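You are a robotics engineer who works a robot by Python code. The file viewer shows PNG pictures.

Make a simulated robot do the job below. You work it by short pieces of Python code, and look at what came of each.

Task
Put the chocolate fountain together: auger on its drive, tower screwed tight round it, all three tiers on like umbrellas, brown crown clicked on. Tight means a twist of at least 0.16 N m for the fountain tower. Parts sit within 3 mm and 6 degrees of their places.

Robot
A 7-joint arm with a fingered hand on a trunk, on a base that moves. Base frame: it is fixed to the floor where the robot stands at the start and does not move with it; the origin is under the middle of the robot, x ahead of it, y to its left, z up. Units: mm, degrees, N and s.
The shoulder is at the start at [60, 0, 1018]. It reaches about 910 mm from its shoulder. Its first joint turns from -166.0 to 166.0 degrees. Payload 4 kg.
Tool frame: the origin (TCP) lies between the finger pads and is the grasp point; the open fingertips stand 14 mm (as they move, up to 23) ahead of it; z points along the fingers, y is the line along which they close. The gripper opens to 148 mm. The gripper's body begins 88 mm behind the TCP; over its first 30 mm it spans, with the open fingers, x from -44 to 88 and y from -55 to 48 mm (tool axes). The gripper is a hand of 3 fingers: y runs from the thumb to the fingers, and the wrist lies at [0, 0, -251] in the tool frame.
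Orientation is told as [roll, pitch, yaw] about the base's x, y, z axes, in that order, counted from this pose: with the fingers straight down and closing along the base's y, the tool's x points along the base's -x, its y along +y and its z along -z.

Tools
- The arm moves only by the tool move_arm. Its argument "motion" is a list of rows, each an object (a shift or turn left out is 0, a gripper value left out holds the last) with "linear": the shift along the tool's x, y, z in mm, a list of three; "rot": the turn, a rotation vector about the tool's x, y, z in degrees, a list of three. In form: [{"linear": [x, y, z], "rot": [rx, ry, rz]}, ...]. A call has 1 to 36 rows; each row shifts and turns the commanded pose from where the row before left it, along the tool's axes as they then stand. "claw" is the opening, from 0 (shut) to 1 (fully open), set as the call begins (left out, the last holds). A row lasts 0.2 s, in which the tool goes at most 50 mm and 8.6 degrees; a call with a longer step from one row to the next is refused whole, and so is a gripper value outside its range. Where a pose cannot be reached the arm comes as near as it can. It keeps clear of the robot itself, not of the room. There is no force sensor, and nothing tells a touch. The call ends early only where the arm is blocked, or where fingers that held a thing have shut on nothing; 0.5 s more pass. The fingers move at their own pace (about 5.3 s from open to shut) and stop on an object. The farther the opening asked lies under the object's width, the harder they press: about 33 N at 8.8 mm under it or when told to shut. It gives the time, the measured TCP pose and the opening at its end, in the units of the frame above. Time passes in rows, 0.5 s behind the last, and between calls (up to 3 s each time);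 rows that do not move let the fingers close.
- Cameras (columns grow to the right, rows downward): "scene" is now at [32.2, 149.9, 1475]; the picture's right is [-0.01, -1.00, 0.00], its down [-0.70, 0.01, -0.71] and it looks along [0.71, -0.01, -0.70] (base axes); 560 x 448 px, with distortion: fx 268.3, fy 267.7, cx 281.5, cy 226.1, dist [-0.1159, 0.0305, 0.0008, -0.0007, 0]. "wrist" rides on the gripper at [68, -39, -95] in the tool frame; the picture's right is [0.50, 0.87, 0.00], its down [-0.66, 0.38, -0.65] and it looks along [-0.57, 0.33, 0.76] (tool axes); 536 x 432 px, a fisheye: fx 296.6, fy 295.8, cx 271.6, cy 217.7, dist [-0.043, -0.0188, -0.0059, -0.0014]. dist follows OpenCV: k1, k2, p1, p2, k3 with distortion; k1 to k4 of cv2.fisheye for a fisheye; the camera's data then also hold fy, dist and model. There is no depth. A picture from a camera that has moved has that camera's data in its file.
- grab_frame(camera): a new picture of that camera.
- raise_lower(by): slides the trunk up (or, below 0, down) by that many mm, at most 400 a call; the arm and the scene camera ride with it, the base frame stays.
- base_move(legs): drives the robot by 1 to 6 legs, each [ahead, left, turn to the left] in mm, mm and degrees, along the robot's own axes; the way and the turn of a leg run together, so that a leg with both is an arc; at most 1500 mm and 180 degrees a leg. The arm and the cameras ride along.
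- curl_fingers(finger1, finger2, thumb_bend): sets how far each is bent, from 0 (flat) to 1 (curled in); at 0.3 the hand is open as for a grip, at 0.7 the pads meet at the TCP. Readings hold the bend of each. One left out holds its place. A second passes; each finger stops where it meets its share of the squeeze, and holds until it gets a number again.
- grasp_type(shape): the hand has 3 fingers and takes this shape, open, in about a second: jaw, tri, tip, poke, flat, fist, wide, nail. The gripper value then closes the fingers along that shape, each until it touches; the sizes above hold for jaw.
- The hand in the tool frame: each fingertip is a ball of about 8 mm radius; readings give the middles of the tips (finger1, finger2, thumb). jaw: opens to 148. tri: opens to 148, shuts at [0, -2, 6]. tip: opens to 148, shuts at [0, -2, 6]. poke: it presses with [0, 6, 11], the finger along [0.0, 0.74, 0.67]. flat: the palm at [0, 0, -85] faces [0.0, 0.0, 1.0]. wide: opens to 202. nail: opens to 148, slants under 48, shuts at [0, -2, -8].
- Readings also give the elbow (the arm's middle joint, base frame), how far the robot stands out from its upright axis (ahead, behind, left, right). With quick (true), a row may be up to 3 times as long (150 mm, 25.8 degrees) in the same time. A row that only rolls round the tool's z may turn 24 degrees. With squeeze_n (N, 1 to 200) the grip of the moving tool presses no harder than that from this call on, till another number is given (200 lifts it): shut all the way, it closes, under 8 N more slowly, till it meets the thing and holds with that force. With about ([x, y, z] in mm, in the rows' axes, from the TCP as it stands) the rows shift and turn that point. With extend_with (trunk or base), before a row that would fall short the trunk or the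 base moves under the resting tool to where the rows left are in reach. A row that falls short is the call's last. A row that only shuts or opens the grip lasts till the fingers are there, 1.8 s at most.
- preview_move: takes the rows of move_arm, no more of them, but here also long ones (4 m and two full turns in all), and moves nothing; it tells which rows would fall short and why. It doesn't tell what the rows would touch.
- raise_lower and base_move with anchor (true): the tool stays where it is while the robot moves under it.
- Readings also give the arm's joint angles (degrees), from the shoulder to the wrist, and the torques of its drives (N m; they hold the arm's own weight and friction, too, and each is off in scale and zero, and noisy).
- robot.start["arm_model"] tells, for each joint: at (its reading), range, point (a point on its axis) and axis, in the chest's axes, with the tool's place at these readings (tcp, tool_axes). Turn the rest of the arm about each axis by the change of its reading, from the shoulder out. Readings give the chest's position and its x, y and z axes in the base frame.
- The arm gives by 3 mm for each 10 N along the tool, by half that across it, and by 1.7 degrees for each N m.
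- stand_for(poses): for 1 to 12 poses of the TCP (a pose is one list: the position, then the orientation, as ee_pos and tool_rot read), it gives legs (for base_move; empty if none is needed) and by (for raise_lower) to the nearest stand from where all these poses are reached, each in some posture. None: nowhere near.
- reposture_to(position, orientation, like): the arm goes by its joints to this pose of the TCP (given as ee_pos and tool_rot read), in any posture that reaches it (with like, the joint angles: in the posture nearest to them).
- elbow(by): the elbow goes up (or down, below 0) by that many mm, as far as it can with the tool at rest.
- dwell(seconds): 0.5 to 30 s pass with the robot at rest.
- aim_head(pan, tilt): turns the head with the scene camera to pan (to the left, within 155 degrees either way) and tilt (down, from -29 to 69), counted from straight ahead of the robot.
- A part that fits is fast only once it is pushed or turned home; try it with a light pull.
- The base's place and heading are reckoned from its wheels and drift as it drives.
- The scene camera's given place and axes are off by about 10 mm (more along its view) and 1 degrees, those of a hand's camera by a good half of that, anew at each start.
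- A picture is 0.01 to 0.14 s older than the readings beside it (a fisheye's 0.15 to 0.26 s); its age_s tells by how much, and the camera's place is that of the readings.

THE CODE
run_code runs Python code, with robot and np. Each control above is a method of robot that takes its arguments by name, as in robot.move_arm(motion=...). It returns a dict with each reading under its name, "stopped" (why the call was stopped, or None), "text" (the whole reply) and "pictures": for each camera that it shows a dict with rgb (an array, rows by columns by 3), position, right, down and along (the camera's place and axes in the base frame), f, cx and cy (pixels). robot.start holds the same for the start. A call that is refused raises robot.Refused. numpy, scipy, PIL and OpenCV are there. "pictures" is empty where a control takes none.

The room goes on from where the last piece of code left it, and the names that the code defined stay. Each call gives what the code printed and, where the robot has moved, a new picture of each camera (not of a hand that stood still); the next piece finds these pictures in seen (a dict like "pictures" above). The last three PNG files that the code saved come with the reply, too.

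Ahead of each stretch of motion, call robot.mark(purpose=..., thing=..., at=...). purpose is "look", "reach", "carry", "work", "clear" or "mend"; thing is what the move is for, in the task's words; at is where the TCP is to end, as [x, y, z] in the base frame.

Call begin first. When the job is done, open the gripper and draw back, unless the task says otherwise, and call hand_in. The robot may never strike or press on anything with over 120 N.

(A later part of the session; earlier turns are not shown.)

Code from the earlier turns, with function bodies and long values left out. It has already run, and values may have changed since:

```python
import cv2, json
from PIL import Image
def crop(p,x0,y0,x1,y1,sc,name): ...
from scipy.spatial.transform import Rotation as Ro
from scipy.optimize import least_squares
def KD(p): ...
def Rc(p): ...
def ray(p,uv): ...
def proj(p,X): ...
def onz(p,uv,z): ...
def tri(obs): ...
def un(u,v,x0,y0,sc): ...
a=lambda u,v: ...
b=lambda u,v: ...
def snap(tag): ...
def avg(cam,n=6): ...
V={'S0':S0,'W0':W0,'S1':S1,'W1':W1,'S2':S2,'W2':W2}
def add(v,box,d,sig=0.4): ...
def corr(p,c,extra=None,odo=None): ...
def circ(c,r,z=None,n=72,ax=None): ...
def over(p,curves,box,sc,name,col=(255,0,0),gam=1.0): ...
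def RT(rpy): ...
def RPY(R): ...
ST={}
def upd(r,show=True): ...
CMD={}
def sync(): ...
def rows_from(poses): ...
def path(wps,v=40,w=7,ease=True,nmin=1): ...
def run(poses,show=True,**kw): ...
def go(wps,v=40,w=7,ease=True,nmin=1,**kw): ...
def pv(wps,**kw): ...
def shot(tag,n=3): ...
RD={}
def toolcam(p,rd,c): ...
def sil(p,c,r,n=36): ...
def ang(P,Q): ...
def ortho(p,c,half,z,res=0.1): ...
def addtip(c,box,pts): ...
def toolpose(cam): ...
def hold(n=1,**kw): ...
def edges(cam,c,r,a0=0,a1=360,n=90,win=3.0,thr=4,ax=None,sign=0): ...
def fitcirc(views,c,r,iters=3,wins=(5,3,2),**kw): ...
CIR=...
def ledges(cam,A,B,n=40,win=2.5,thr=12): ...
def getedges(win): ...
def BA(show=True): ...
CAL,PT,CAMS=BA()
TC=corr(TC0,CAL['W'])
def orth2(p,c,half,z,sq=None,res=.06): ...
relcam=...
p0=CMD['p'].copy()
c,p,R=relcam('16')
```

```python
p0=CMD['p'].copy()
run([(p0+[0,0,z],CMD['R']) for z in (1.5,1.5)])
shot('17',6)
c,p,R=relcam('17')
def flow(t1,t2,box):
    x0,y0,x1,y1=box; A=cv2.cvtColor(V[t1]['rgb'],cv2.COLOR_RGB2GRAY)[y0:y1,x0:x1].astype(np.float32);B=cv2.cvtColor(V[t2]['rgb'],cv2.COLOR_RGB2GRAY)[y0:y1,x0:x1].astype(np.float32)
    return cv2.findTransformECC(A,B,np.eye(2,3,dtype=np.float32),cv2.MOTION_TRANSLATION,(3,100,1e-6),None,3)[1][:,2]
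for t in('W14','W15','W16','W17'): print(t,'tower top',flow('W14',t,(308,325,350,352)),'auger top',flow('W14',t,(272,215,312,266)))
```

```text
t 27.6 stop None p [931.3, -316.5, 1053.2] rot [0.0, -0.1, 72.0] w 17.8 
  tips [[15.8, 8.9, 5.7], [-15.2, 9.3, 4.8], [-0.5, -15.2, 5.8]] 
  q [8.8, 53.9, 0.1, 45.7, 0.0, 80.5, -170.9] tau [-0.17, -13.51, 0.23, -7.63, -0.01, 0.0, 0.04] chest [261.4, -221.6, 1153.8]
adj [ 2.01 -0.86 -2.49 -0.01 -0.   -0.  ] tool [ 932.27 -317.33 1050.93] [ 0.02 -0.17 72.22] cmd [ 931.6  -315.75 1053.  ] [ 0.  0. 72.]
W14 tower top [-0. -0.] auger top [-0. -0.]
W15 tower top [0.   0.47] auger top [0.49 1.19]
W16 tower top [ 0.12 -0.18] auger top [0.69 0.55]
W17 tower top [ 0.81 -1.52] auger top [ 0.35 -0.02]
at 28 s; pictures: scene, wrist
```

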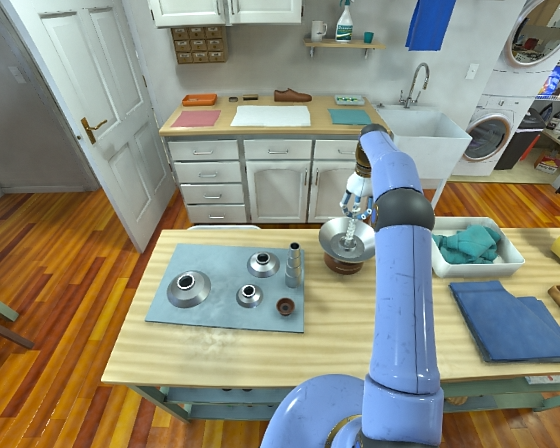

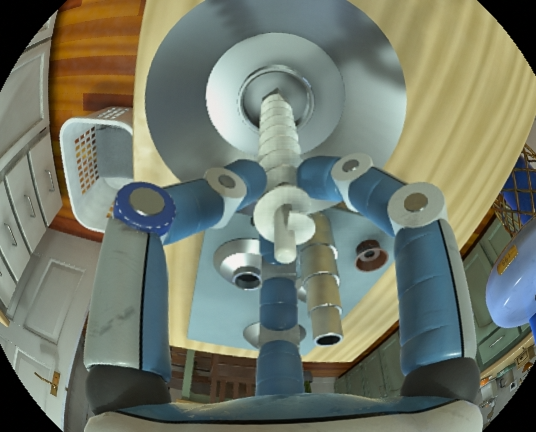

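```python
p0=CMD['p'].copy()
robot.mark(purpose='work',thing='auger',at=[931.6,-315.8,1049.5])
run([(p0+[0.5,0,-z],CMD['R']) for z in (2,3.5)],show=False)
robot.mark(purpose='clear',thing='auger',at=[925,-300,1105])
hold(1,claw=0.36)
shot('18',4)
p0=CMD['p'].copy()
go([(p0+[0,0,35],[0,0,71]),([925,-300,1105],[0,0,70])],v=30)
shot('19',6)
c18,_,_=relcam('18');c19,_,_=relcam('19')
crop(V['W18'],190,60,370,290,4,'a.png')
crop(V['W19'],200,20,360,200,5,'b.png')
crop(V['S19'],310,170,390,280,9,'c.png')
```

```text
t 29.7 stop None p [932.0, -317.8, 1051.2] rot [0.0, -0.1, 72.0] w 50.9 
  tips [[30.1, 18.1, 5.6], [-29.0, 17.3, 5.8], [-0.6, -34.3, 6.2]] 
  q [8.8, 54.0, 0.1, 46.0, 0.0, 80.1, -170.8] tau [-0.12, -13.25, 0.21, -7.31, -0.07, -0.02, 0.09] chest [261.5, -221.6, 1153.8]
t 31.0 stop None p [923.9, -301.9, 1105.8] rot [-0.2, -0.1, 70.2] w 51.4 
  tips [[30.6, 18.1, 5.9], [-29.0, 17.3, 5.8], [-0.6, -34.3, 6.2]] 
  q [7.6, 50.8, 0.3, 42.3, -0.2, 86.7, -167.6] tau [-0.02, -12.49, 0.42, -7.56, -0.04, 0.03, 0.02] chest [261.4, -221.5, 1153.8]
adj [ 2.43 -1.44 -1.36 -0.02 -0.01 -0.  ] tool [ 932.69 -317.16 1049.41] [ 0.03 -0.12 72.2 ] cmd [ 925. -300. 1105.] [ 0.  0. 70.]
adj [ 4.22 -4.03 -2.93 -0.02  0.   -0.  ] tool [ 928.18 -305.21 1102.03] [-0.21 -0.09 70.18] cmd [ 925. -300. 1105.] [ 0.  0. 70.]
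at 31 s; pictures: scene, wrist, a.png, b.png, c.png
```

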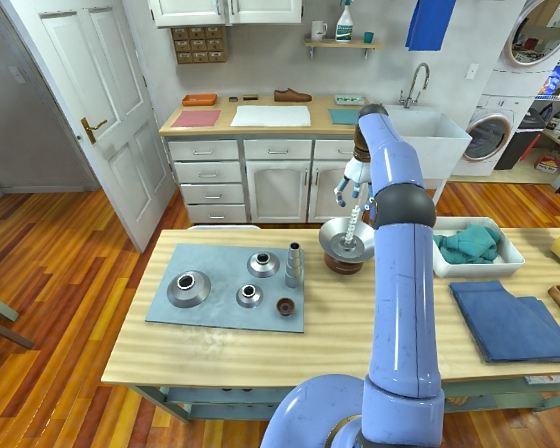

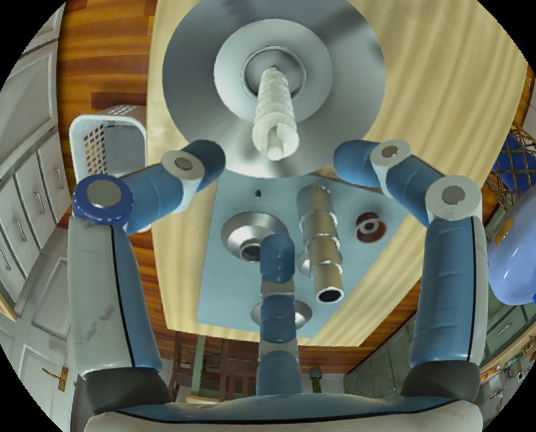

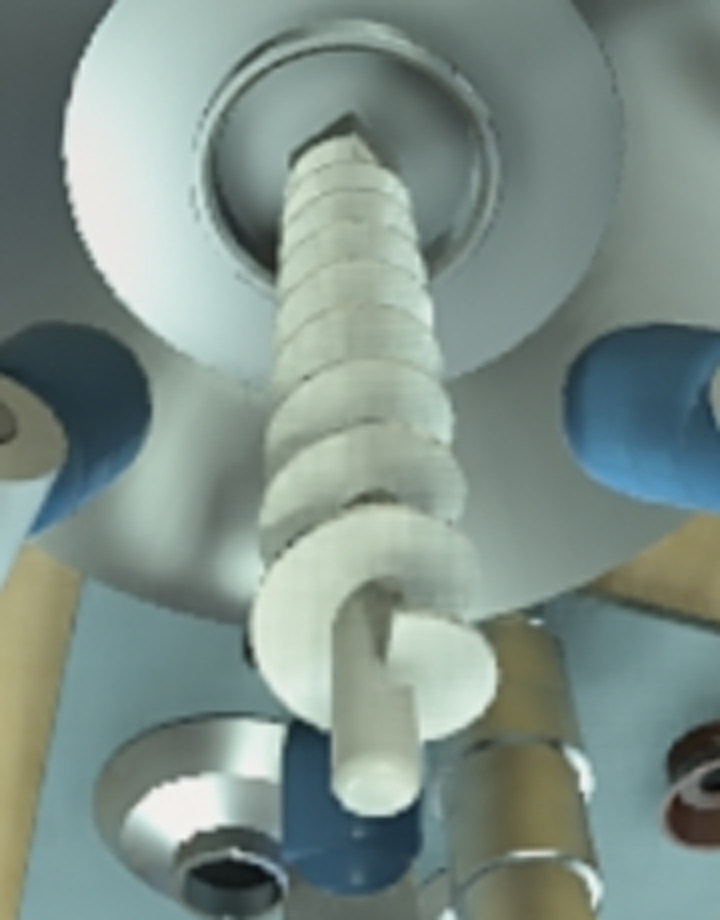

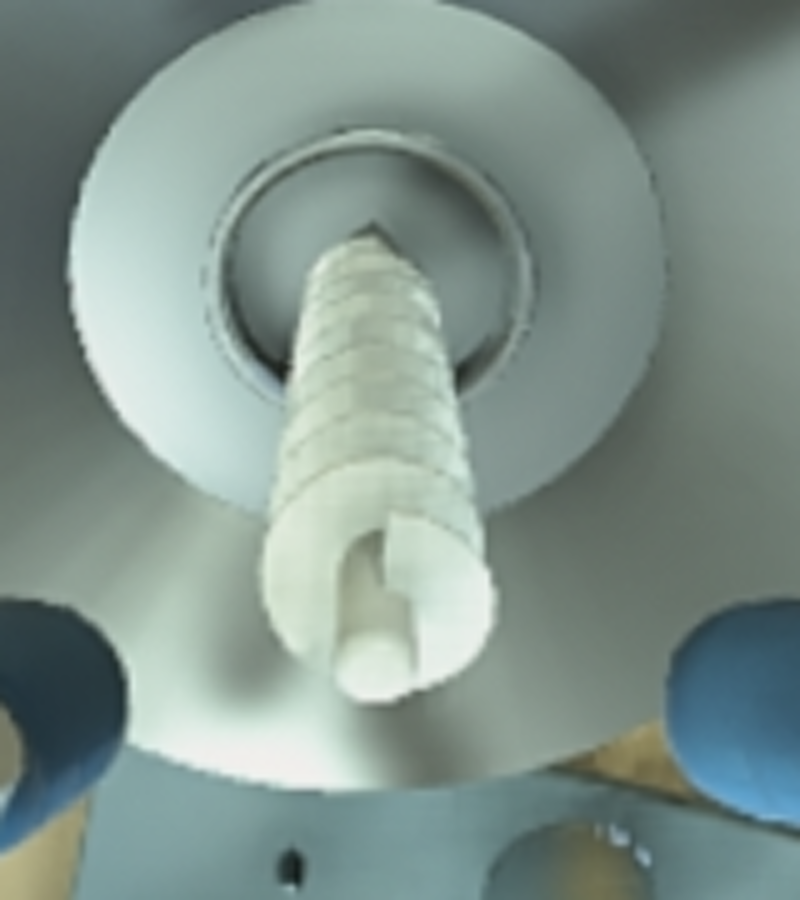

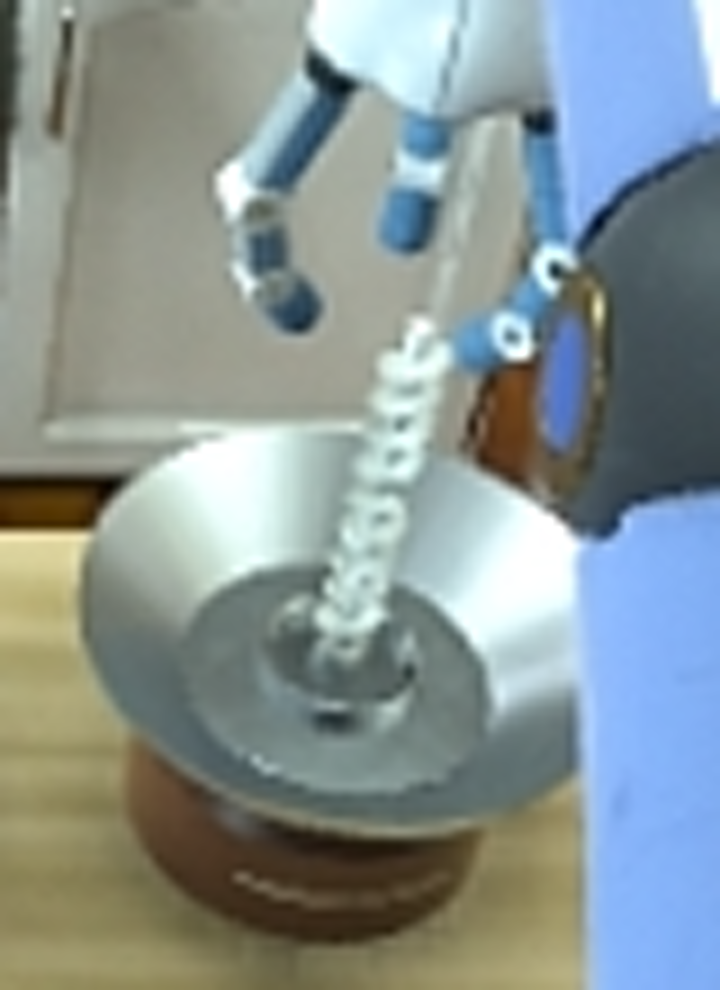

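```python
def shot(tag,n=3):
    for i in range(3): robot.grab_frame(camera='scene')
    V['S'+tag]=avg('scene',1); V['W'+tag]=avg('wrist',n); RD[tag]=dict(ST)
shot('20',6)
c20,_,_=relcam('20')
print(flow('W19','W20',(255,110,300,165)))
print(onz(c18,un(377,783,190,60,4),1076))
crop(V['W20'],200,20,360,200,5,'b.png')
T=PT['tower']
cv=[circ(T,r,z,60) for r,z in [(12.9,1011.8),(15.7,1011.8),(19.2,977),(22.7,935),(26.2,892),(26.2,825.2)]]
over(CAMS['W4'],cv,(300,115,400,265),7,'a.png')
over(CAMS['W7'],cv,(325,45,505,230),5,'c.png')
```

```text
adj [ 4.22 -4.02 -2.95 -0.02  0.   -0.  ] tool [ 928.18 -305.21 1102.01] [-0.21 -0.09 70.18] cmd [ 925. -300. 1105.] [ 0.  0. 70.]
[-0.01  0.01]
[ 930.79 -314.28 1076.  ]
at 31 s; pictures: b.png, a.png, c.png
```

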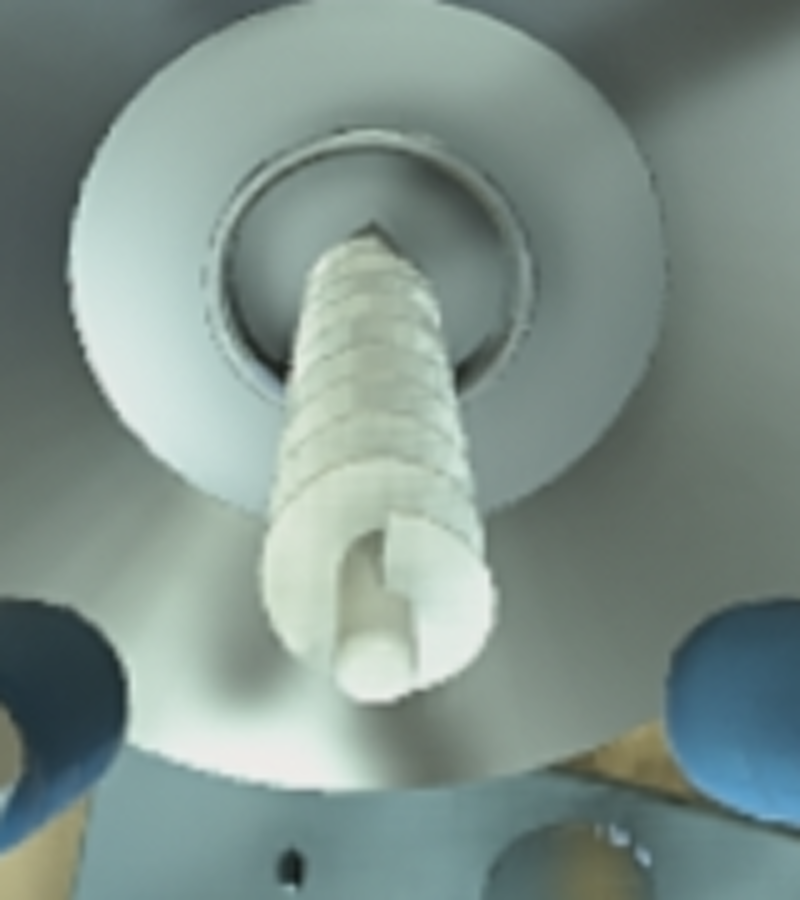

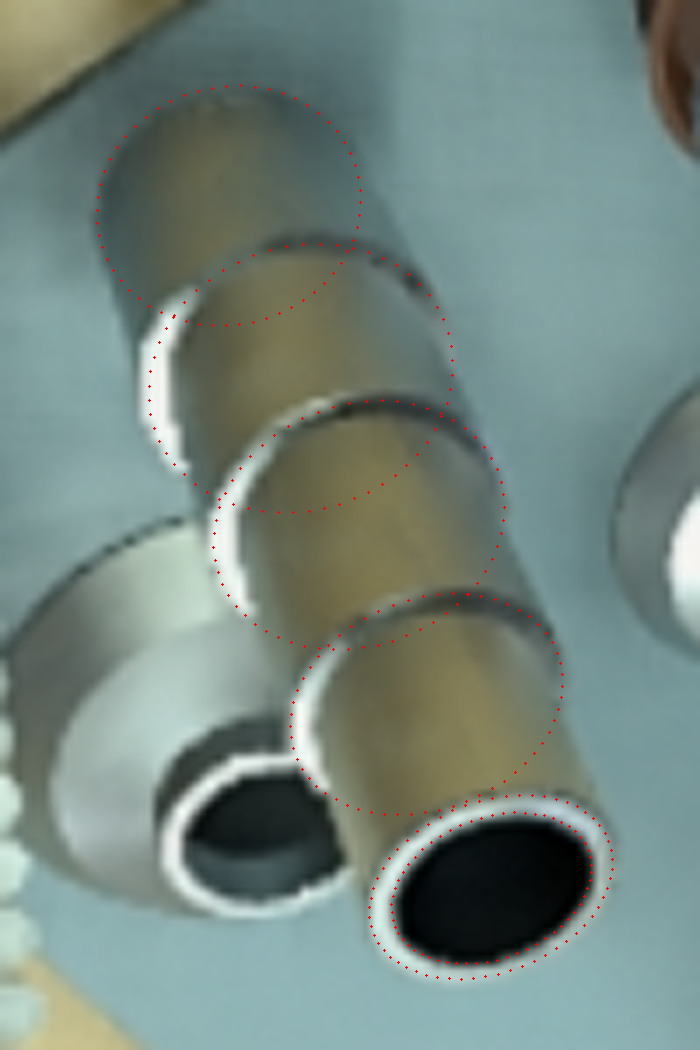

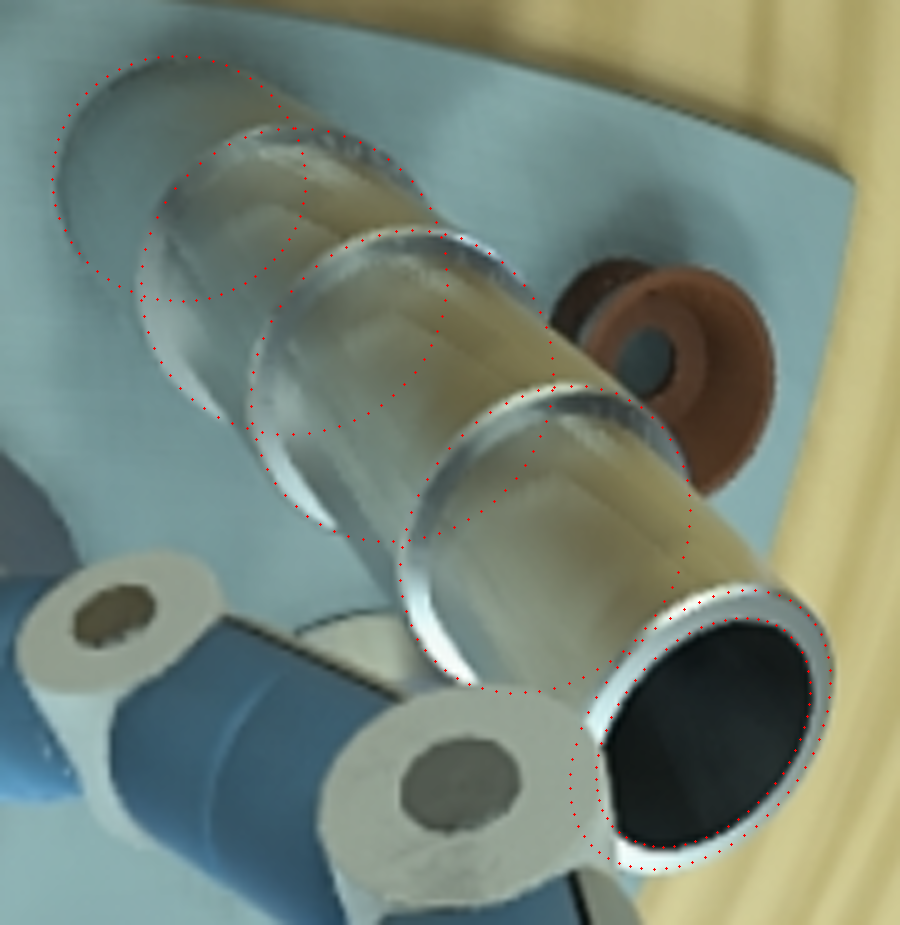

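```python
print(V['W20']['age_s'],V['W20']['position'])
upd(robot.dwell(seconds=0.5))
shot('21',6); print(V['W21']['age_s'],V['W21']['position'])
c21,_,_=relcam('21')
print(flow('W20','W21',(255,110,300,165)))
over(c21,[circ(PT['ring'],CIR[k][2],CIR[k][1]) for k in('floor','rim')]+cv+[np.r_[PT['ring'][:2],1076]],(150,0,410,340),3,'a.png')
```

```text
0.221 [ 937.5 -379.  1200.4]
t 31.5 stop None p [924.0, -302.0, 1105.6] rot [-0.1, -0.1, 70.2] w 51.4 
  tips [[30.6, 18.1, 5.9], [-29.0, 17.3, 5.8], [-0.6, -34.3, 6.2]] 
  q [7.6, 50.9, 0.3, 42.2, -0.1, 86.8, -167.6] tau [-0.05, -12.64, 0.31, -7.48, -0.03, 0.0, 0.07] chest [261.5, -221.6, 1153.8]
0.198 [ 937.8 -379.1 1200.1]
adj [ 2.12 -0.64 -0.29 -0.03  0.   -0.  ] tool [ 926.25 -301.87 1104.43] [-0.15 -0.1  70.21] cmd [ 925. -300. 1105.] [ 0.  0. 70.]
[-2.05 -7.52]
at 32 s; pictures: scene, wrist, a.png
```

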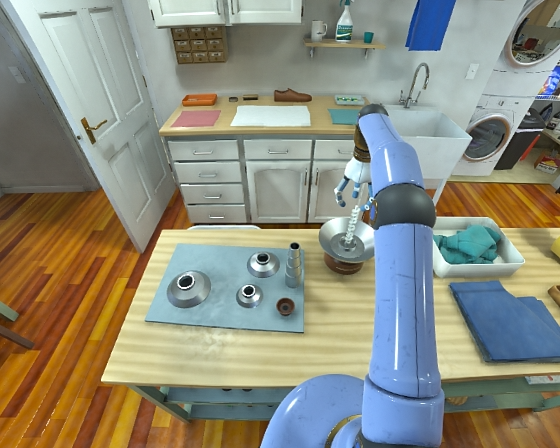

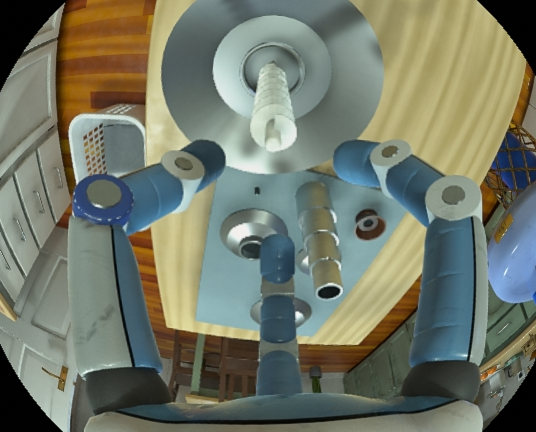

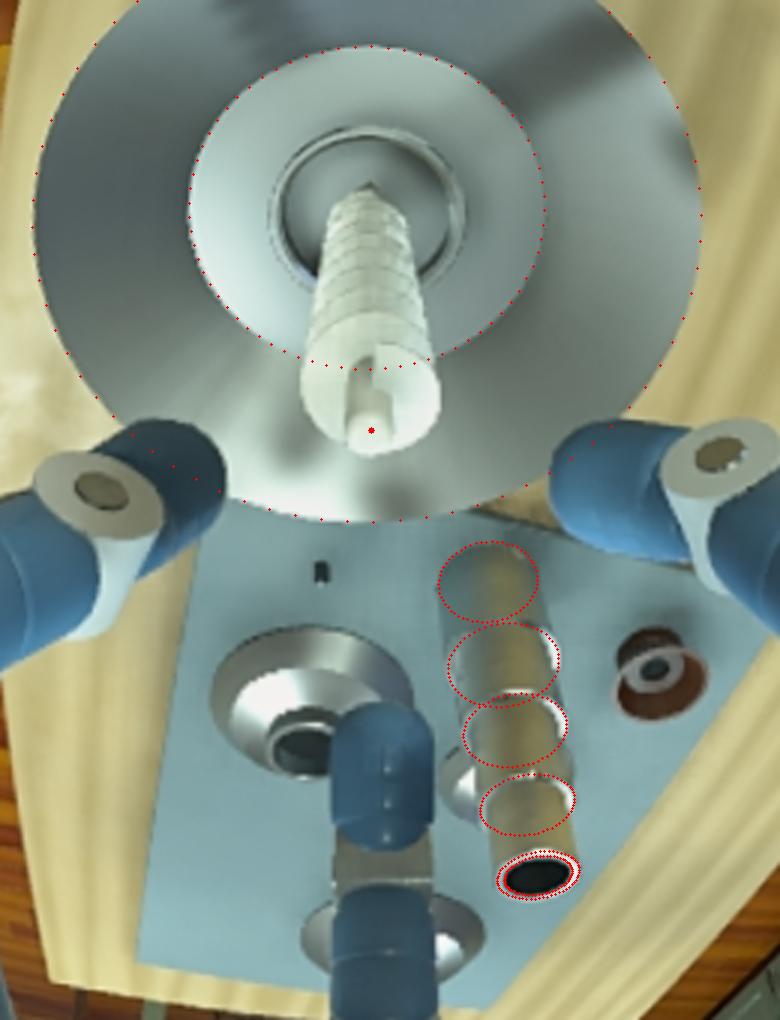

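```python
def shot(tag,n=4,dw=True):
    if dw: upd(robot.dwell(seconds=0.5))
    V['S'+tag]=avg('scene',1); V['W'+tag]=avg('wrist',n); RD[tag]=dict(ST,cmd=(CMD['p'].copy(),CMD['R'].copy()))
robot.mark(purpose='reach',thing='tower',at=[831.4,-118.6,951])
go([([850,-150,1080],[0,0,70]),([831.4,-118.6,1038],[0,0,70])],v=45,claw=0.42,show=False)
shot('22')
def cmdcam(tag):
    p,R=RD[tag]['cmd']; R=Ro.from_euler('xyz',[0,-0.12,0.1],degrees=True).as_matrix()@R
    q=dict(V['W'+tag]); q['position']=p+R@TC['position']; q['right'],q['down'],q['along']=Rc(TC)@R.T; return q
def fit1(c,cen,r,free='xy',wins=(6,3,1.5),**kw):
    x=np.r_[cen,r].astype(float); idx=['xyzr'.index(k) for k in free]
    for w_ in wins:
        E=edges(c,x[:3],x[3],win=w_,**kw)
        def f(y):
            z=x.copy();z[idx]=y; return np.linalg.norm(onz(c,E,z[2])[:,:2]-z[:2],axis=1)-z[3]
        sol=least_squares(f,x[idx],loss='cauchy',f_scale=.3); x[idx]=sol.x
    return x,round(float(np.median(np.abs(sol.fun))),2),len(E)
c=cmdcam('22')
x,e,n=fit1(c,[831.4,-118.6,1012.4],12.9,'xyr',sign=1);print(x,e,n)
print(fit1(c,x[:3],12.9,'xyz',sign=1))
TW=[(12.9,186.6),(15.7,186.6),(19.2,151.8),(22.7,109.8),(26.4,66.8),(26.0,0)]
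over(c,[circ(x[:3],r,825.8+z,60) for r,z in TW],(200,30,360,220),5,'a.png',gam=.7)
```

```text
t 34.2 stop None p [832.1, -120.0, 1039.3] rot [-0.2, -0.2, 69.7] w 61.3 
  tips [[34.4, 20.5, 6.3], [-33.9, 19.1, 6.1], [0.6, -38.8, 5.3]] 
  q [-10.3, 34.1, 1.6, 84.3, -0.9, 61.4, -147.7] tau [-0.14, -10.84, 0.42, -6.73, -0.03, 0.0, 0.03] chest [261.4, -221.5, 1154.2]
[ 829.52 -117.73 1012.4    13.1 ] 0.05 90
(array([ 829.79, -118.83, 1014.23,   12.9 ]), 0.05, 90)
at 34 s; pictures: scene, wrist, a.png
```

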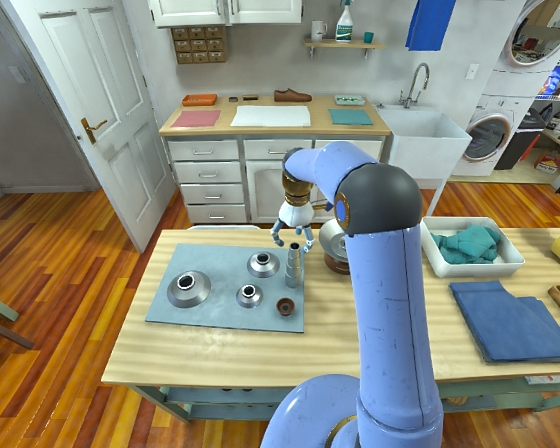

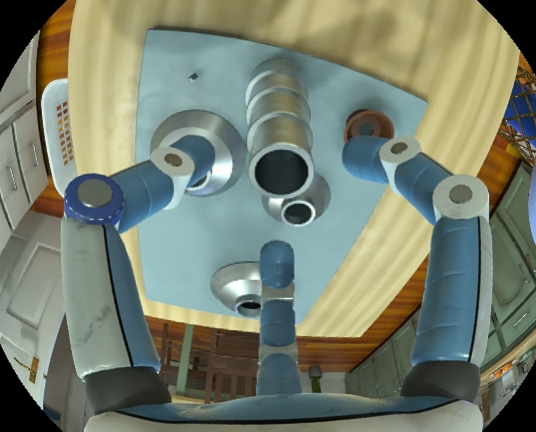

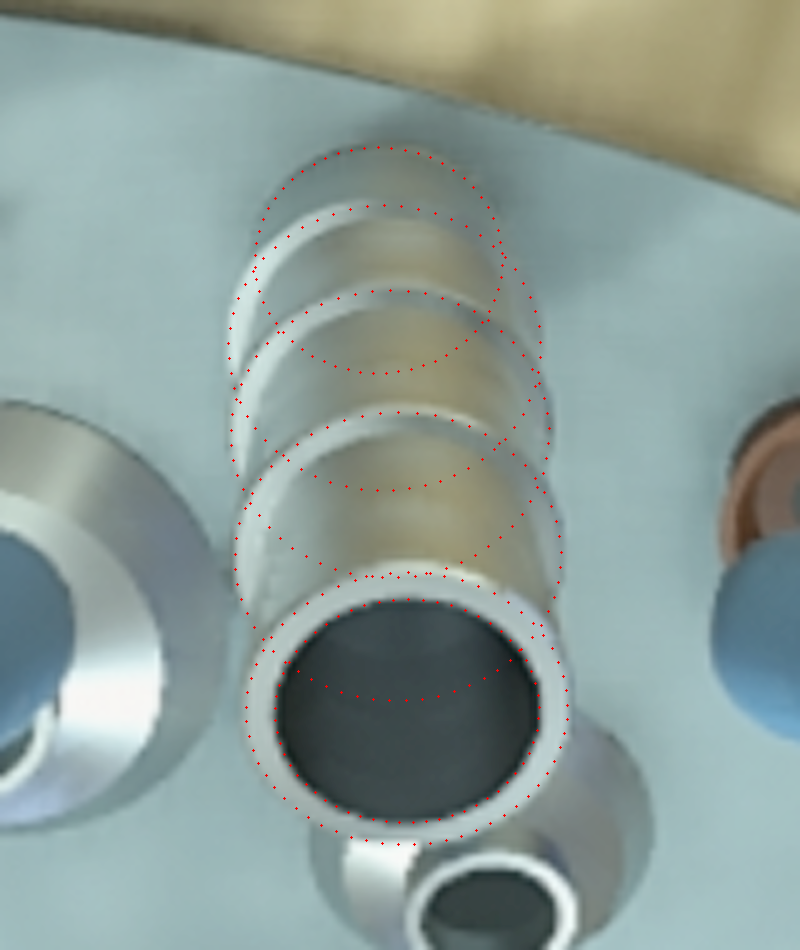

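```python
go([([830.8,-118.6,952.5],[0,0,70])],v=30,claw=0.36,show=False)
hold(2,claw=0,squeeze_n=25,show=False)
shot('23',6)
c=cmdcam('23')
x,e,n=fit1(c,[829.6,-118.2,1013],13,'xyz',sign=1);print(x,e,n)
over(c,[circ([829.6,-118.2,0],r,826.2+z,60) for r,z in TW],(180,60,380,380),3,'a.png',gam=.7)
```

```text
t 38.5 stop None p [831.1, -118.4, 952.3] rot [-0.2, -0.2, 69.7] w 36.7 
  tips [[21.7, 12.7, 4.3], [-20.0, 11.5, 5.3], [-0.4, -24.0, 4.8]] 
  q [-11.3, 41.1, 0.3, 88.8, -0.2, 50.0, -148.1] tau [-0.06, -12.24, 0.28, -7.14, -0.05, 0.0, 0.07] chest [261.6, -221.5, 1154.0]
[ 830.13 -119.86 1014.18   13.  ] 0.05 90
at 39 s; pictures: scene, wrist, a.png
```

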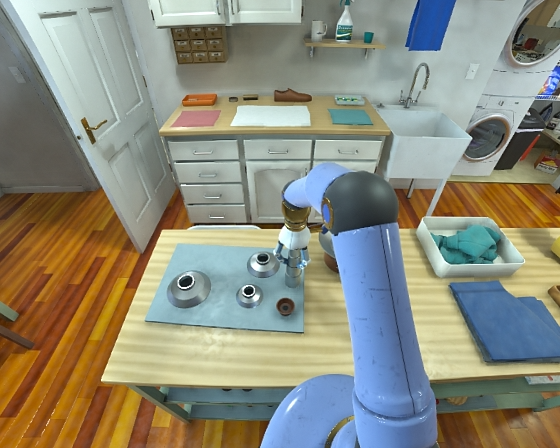

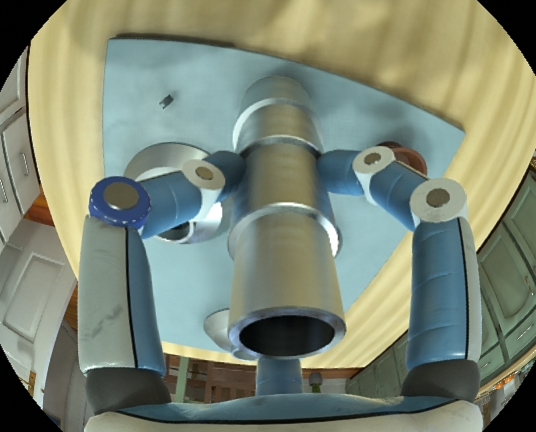

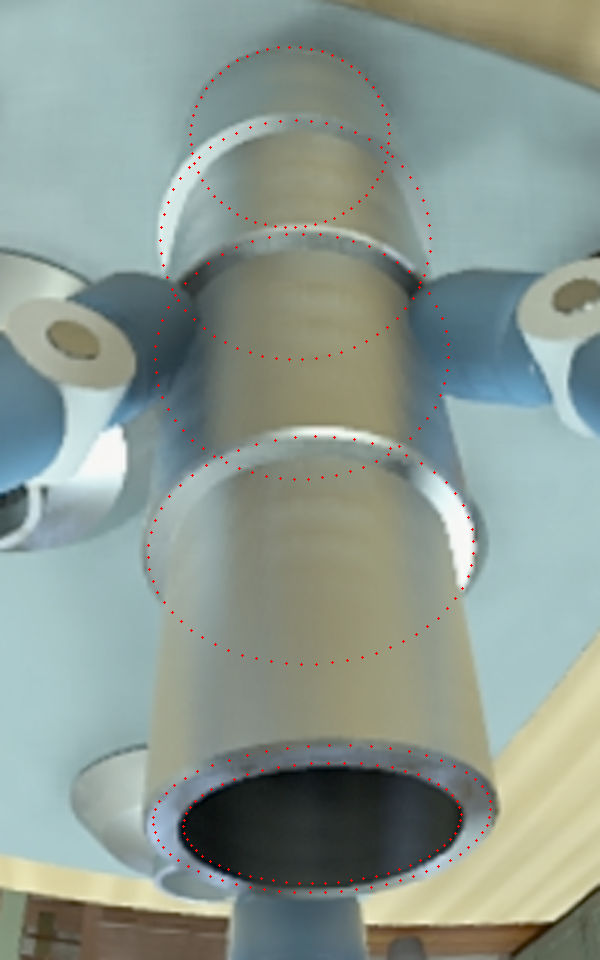

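```python
def tiltR(yaw,beta,az=-8.7):
    a_=np.radians(az); return Ro.from_rotvec(np.radians(beta)*np.array([np.sin(a_),-np.cos(a_),0])).as_matrix()@RT([0,0,yaw])
def at(pt,off,R): return (np.array(pt,float)-R@np.array(off,float),RPY(R))
SH=np.array([321.4,-221.5,1154.])
def reach(p,R): return np.linalg.norm(p-251*R[:,2]-SH)
TB=np.array([0,0,125.5])
wp=[([830.8,-118.6,1030],[0,0,70]),at([868,-180,1060],TB,tiltR(70,2.5)),at([922,-262,1085],TB,tiltR(70,5.8))]
ps=path(wp,v=45); print([round(reach(*q)) for q in ps]); w_=at([929.6,-313.2,1082],TB,tiltR(70,5.8)); print(reach(w_[0],RT(w_[1])))
t=robot.preview_move(motion=rows_from(ps+[(w_[0],RT(w_[1]))]))['text'];print(t)
if t.startswith('every'):
    robot.mark(purpose='carry',thing='tower',at=[929.6,-313.2,1028])
    run(ps,show=False); shot('24',6)
    crop(V['S24'],290,130,400,280,6,'b.png')
    crop(V['W24'],170,0,390,380,3,'a.png')
```

```text
[524, 528, 537, 551, 568, 587, 607, 625, 636, 642]
651.5441175266917
every row is in reach
fingertips at the last pose, as now bent (base frame): [[898.0, -328.0, 1200.0], [913.0, -289.0, 1201.0], [940.0, -320.0, 1205.0]]
t 41.5 stop None p [909.6, -259.7, 1209.7] rot [-5.8, -1.0, 69.9] w 36.5 
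  tips [[21.7, 12.7, 4.3], [-19.6, 11.0, 4.5], [-0.4, -24.0, 4.8]] 
  q [3.8, 40.9, 1.2, 42.1, -1.5, 91.2, -162.8] tau [-0.25, -13.3, 0.39, -8.13, -0.08, -0.19, 0.05] chest [261.7, -221.6, 1154.0]
at 41 s; pictures: scene, wrist, b.png, a.png
```

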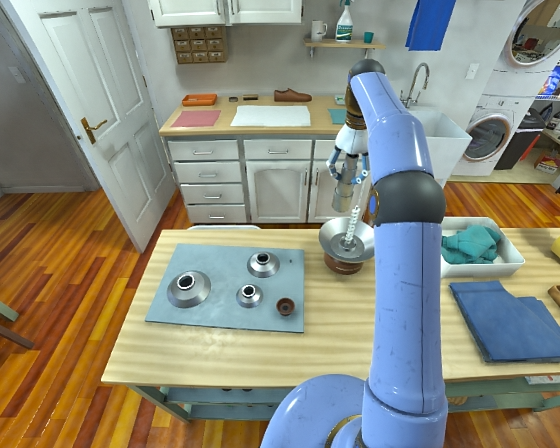

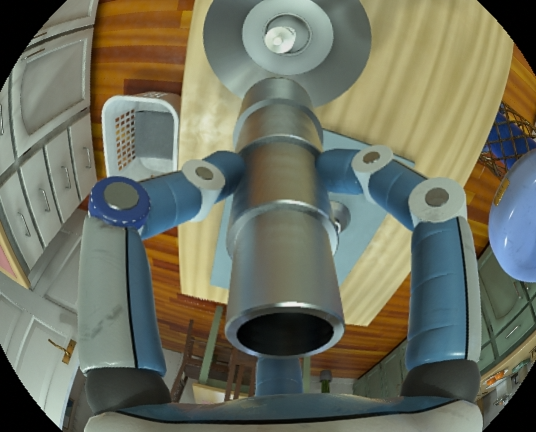

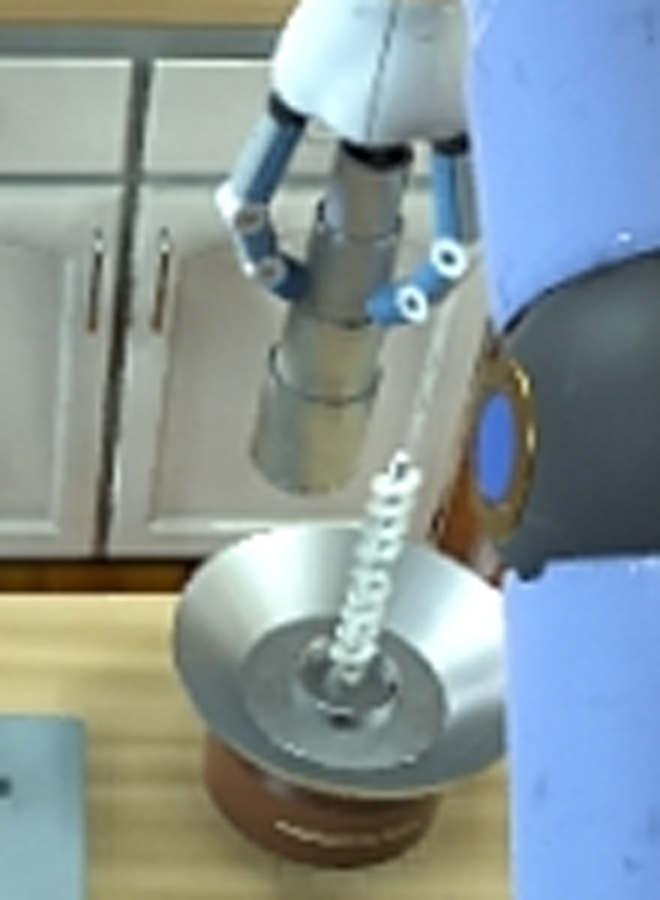

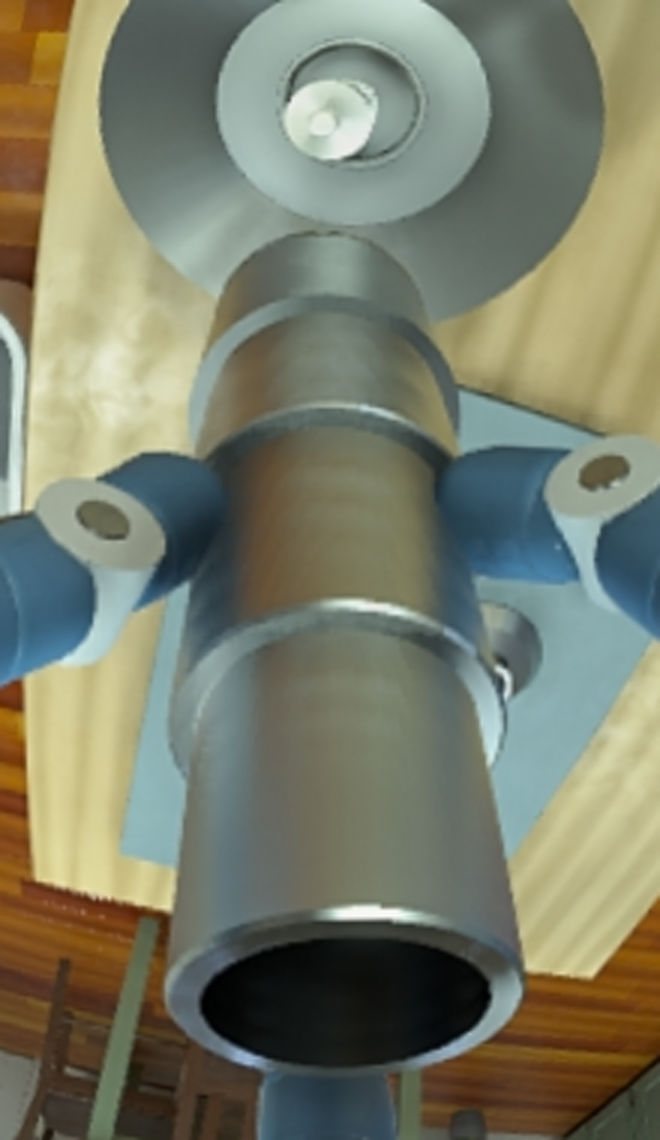

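```python
c=cmdcam('24'); A=onz(c,un(322,123,170,0,3),1076.6); print('auger top (cmd frame)',A)
print('floor',fit1(c,[929.6,-313.2,899.6],60.73),'rim',fit1(c,[929.6,-313.2,934.1],105.6,'xyz'))
def inhand(tag):
    q=dict(TC,rgb=V['W'+tag]['rgb'])
    top=fit1(q,[1,1,-61.5],13,'xyz',sign=1,wins=(8,3,1.5))
    bot=fit1(q,[0,0,top[0][2]+187],26,'xy',a0=-100,a1=40,wins=(3,2,1.5))
    st=fit1(q,[0,0,top[0][2]+119.5],26.9,'xy',a0=-110,a1=50,wins=(2,1.5))
    print(tag,'top',top,'\n  bot',bot,'\n  step',st); return top[0][:3],bot[0][:3],q
inhand('23'); top,bot,q=inhand('24')
ax=(top-bot)/np.linalg.norm(top-bot)
over(q,[circ(bot+ax*z,r,n=60,ax=ax) for r,z in TW],(220,60,340,200),7,'a.png')
```

```text
auger top (cmd frame) [ 930.6  -314.34 1076.6 ]
floor (array([ 930.52, -314.34,  899.6 ,   60.73]), 0.14, 70) rim (array([ 930.42, -314.12,  932.68,  105.6 ]), 0.13, 53)
23 top (array([  1.4 ,   0.08, -61.7 ,  13.  ]), 0.06, 90) 
  bot (array([  0.3 ,   0.71, 125.3 ,  26.  ]), 0.23, 87) 
  step (array([ 1.31,  0.58, 57.8 , 26.9 ]), 0.1, 83)
24 top (array([  2.88,  -1.43, -62.24,  13.  ]), 0.13, 90) 
  bot (array([  0.05,   1.89, 124.76,  26.  ]), 0.23, 81) 
  step (array([ 0.87,  0.24, 57.26, 26.9 ]), 0.13, 79)
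at 41 s; pictures: a.png
```

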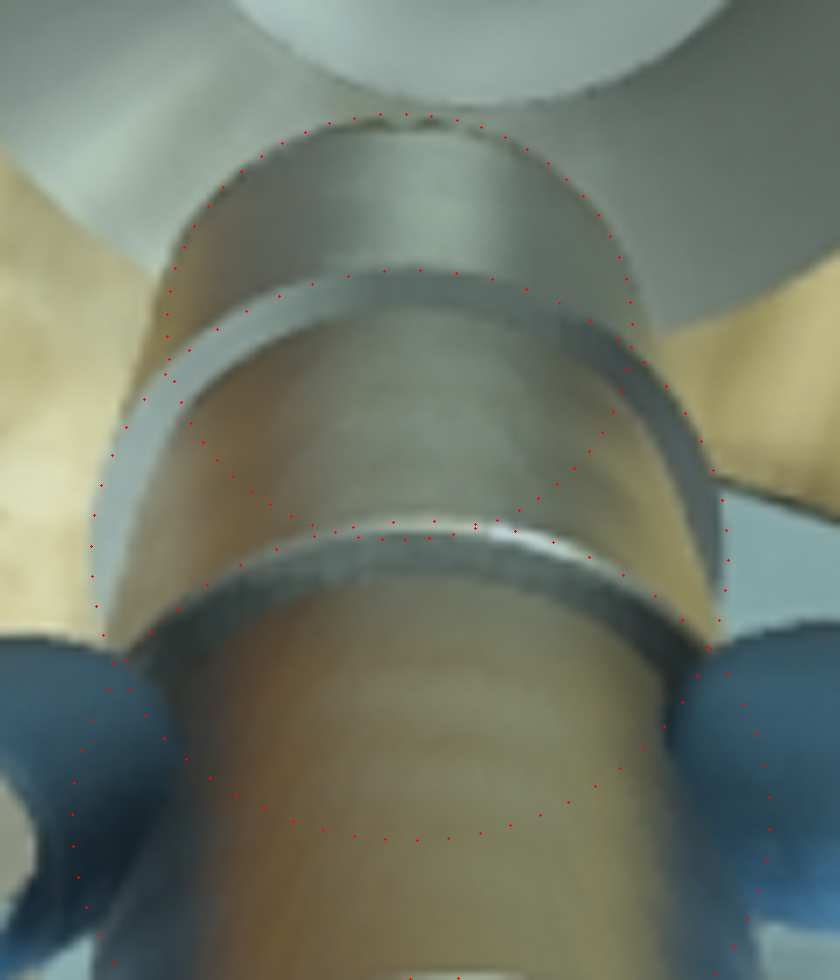

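```python
def fitbody(q,base,axv,rings,wins=(4,2,1.2),prior=None):
    # rings: (r, height along axis, a0, a1, sign); axis given as slopes about -z (tool frame)
    x=np.r_[base,axv].astype(float)
    def geo(x): a_=np.array([x[3],x[4],-1.]); return x[:3],a_/np.linalg.norm(a_)
    for w_ in wins:
        b_,a_=geo(x); E=[edges(q,b_+a_*h,r,a0,a1,n=60,win=w_,ax=-a_,sign=sg) for r,h,a0,a1,sg in rings]; D=[ray(q,e) if len(e)>1 else None for e in E]
        def f(x,split=False):
            b_,a_=geo(x); out=[]
            for (r,h,*_),d in zip(rings,D):
                if d is None: continue
                cc=b_+a_*h; t=((cc-q['position'])@a_)/(d@a_); out.append(np.linalg.norm(q['position']+d*t[:,None]-cc,axis=1)-r)
            return out if split else np.concatenate(out)
        x=least_squares(f,x,loss='cauchy',f_scale=.3).x
    print('  res',[(round(float(np.median(o)),2),round(float(np.median(abs(o))),2)) for o in f(x,True)])
    return geo(x)
TR=[(13,187,0,360,1),(19.6,152,-130,70,0),(23.2,110,-65,5,0),(26.9,67.5,-110,50,0),(26,0,-100,40,0)]
for t in('22','23','24'):
    b_,a_=fitbody(dict(TC,rgb=V['W'+t]['rgb']),[0,1,211 if t=='22' else 125.3],[0.008,-0.005],TR); print(t,b_,np.degrees(a_[:2]))
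TB,TA=b_,a_
```

```text
res [(0.09, 0.2), (0.05, 0.16), (-0.19, 0.26), (0.31, 0.31), (-0.02, 0.16)]
22 [  0.95   1.75 213.67] [-0.59  0.35]
  res [(-0.08, 0.09), (-0.1, 0.1), (0.09, 0.1), (0.11, 0.2), (-0.1, 0.24)]
23 [  0.55   0.73 125.28] [ 0.3  -0.21]
  res [(0.02, 0.11), (-0.06, 0.09), (0.01, 0.06), (0.22, 0.26), (-0.03, 0.21)]
24 [ -0.11   1.89 125.76] [ 0.25 -0.66]
at 41 s; pictures: none, as the robot has not moved
```

```python
def fixR(axv): return Ro.align_vectors([[0,0,-1.]],[axv])[0].as_matrix()
def towerpose(zb,F,yaw=70,lim=654):
    for be in np.arange(0,9,.05):
        R=tiltR(yaw,be)@fixR(TA); h=max(0,(1064-zb)/2)
        p=np.r_[F,zb+h]-R@(TB+TA*h)
        if reach(p,R)<=lim: break
    return p,R,be
F=np.array([930.5,-314.2])
zs=[1082,1074,1064,1053,1042,1032,1025]
L=[towerpose(z,F) for z in zs]; print([round(l[2],1) for l in L])
ps=path([(L[0][0],RPY(L[0][1]))],v=30)+[l[:2] for l in L]
run(ps,show=False); shot('25',6)
b_,a_=fitbody(dict(TC,rgb=V['W25']['rgb']),TB,TA[:2],TR); print(b_,np.degrees(a_[:2]))
crop(V['S25'],290,130,400,280,6,'b.png')
```

```text
[np.float64(5.2), np.float64(4.6), np.float64(4.0), np.float64(3.2), np.float64(2.5), np.float64(1.8), np.float64(1.4)]
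t 44.7 stop None p [929.6, -316.1, 1151.4] rot [-2.3, 0.1, 69.9] w 36.6 
  tips [[22.5, 11.6, 5.5], [-19.6, 11.0, 4.5], [-0.4, -24.0, 4.8]] 
  q [8.8, 51.5, 1.5, 32.8, -1.8, 93.3, -167.9] tau [-0.19, -14.1, 0.37, -8.37, -0.06, -0.06, 0.07] chest [261.7, -221.6, 1154.0]
  res [(0.01, 0.12), (-0.07, 0.1), (0.01, 0.07), (0.12, 0.19), (-0.03, 0.21)]
[ -0.6    1.69 125.85] [ 0.51 -0.67]
at 45 s; pictures: scene, wrist, b.png
```

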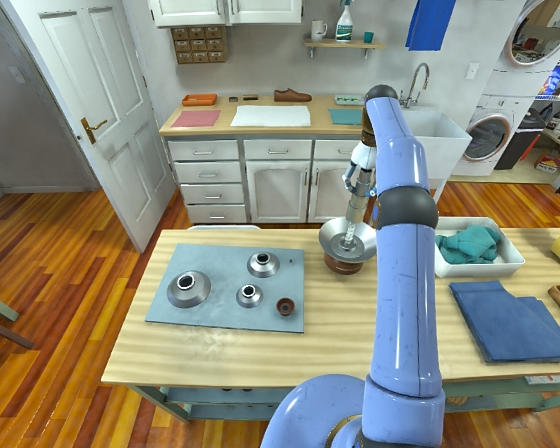

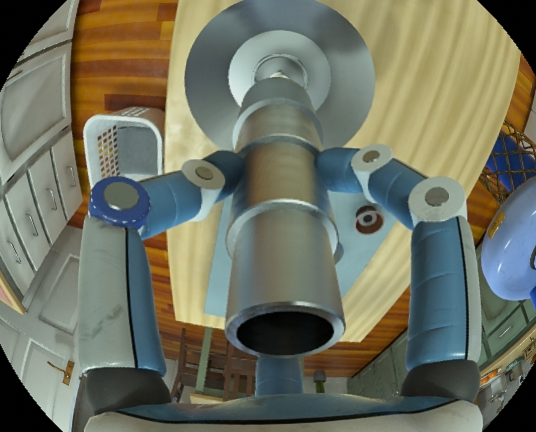

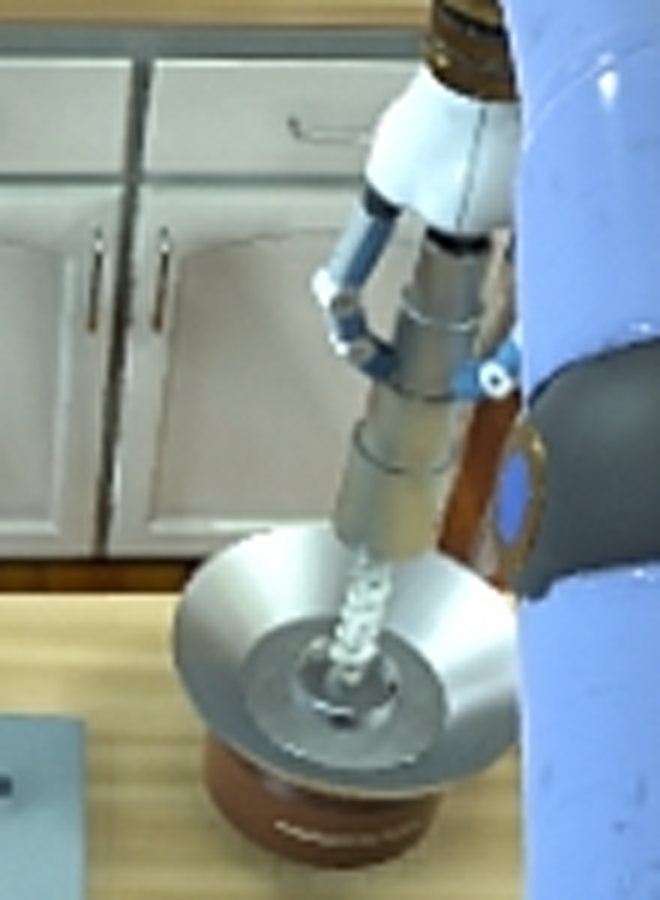

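```python
TB,TA=b_,a_
F=np.array([930.0,-313.6])
run([towerpose(z,F)[:2] for z in (1014,998,978,956,936,923,916)],show=False); shot('26',6)
b_,a_=fitbody(dict(TC,rgb=V['W26']['rgb']),TB,TA[:2],TR[:4]); print(b_,np.degrees(a_[:2]))
c=cmdcam('26')
print('floor',fit1(c,[929.6,-313.2,899.6],60.73),'rim',fit1(c,[929.6,-313.2,934.1],105.6,'xyz'))
pp,RR=toolpose(c); print('bottom',pp+RR@b_,'axis',np.degrees(RR@a_))
crop(V['W26'],210,30,350,150,7,'a.png')
crop(V['S26'],290,150,400,280,7,'b.png')
print('ring in W11', fit1(CAMS['W11'],PT['ring'],27.8,'zr',sign=1,wins=(2,1.5)),fit1(CAMS['W5'],PT['ring'],27.8,'zr',sign=1,wins=(2,1.5)))
```

```text
t 46.9 stop None p [929.4, -314.0, 1042.5] rot [-0.6, 0.8, 69.9] w 36.6 
  tips [[22.5, 11.6, 5.5], [-19.5, 9.5, 3.8], [-0.4, -24.0, 4.8]] 
  q [7.6, 52.8, -1.2, 49.5, 0.2, 77.1, -168.3] tau [-0.09, -14.46, 0.05, -8.49, -0.09, 0.0, 0.04] chest [261.7, -221.6, 1154.1]
  res [(0.05, 0.08), (0.08, 0.18), (-0.14, 0.14), (0.12, 0.18)]
[  0.34   0.66 125.98] [ 0.09 -0.23]
floor (array([ 930.47, -313.47,  899.6 ,   60.73]), 0.15, 74) rim (array([ 930.09, -313.2 ,  933.34,  105.6 ]), 0.1, 54)
bottom [ 930.91 -314.84  915.89] axis [-0.4   0.54 57.29]
ring in W11 (array([ 930.78, -315.02,  912.67,   29.37]), 0.07, 76) (array([ 930.78, -315.02,  909.38,   28.51]), 0.18, 58)
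at 47 s; pictures: scene, wrist, a.png, b.png
```

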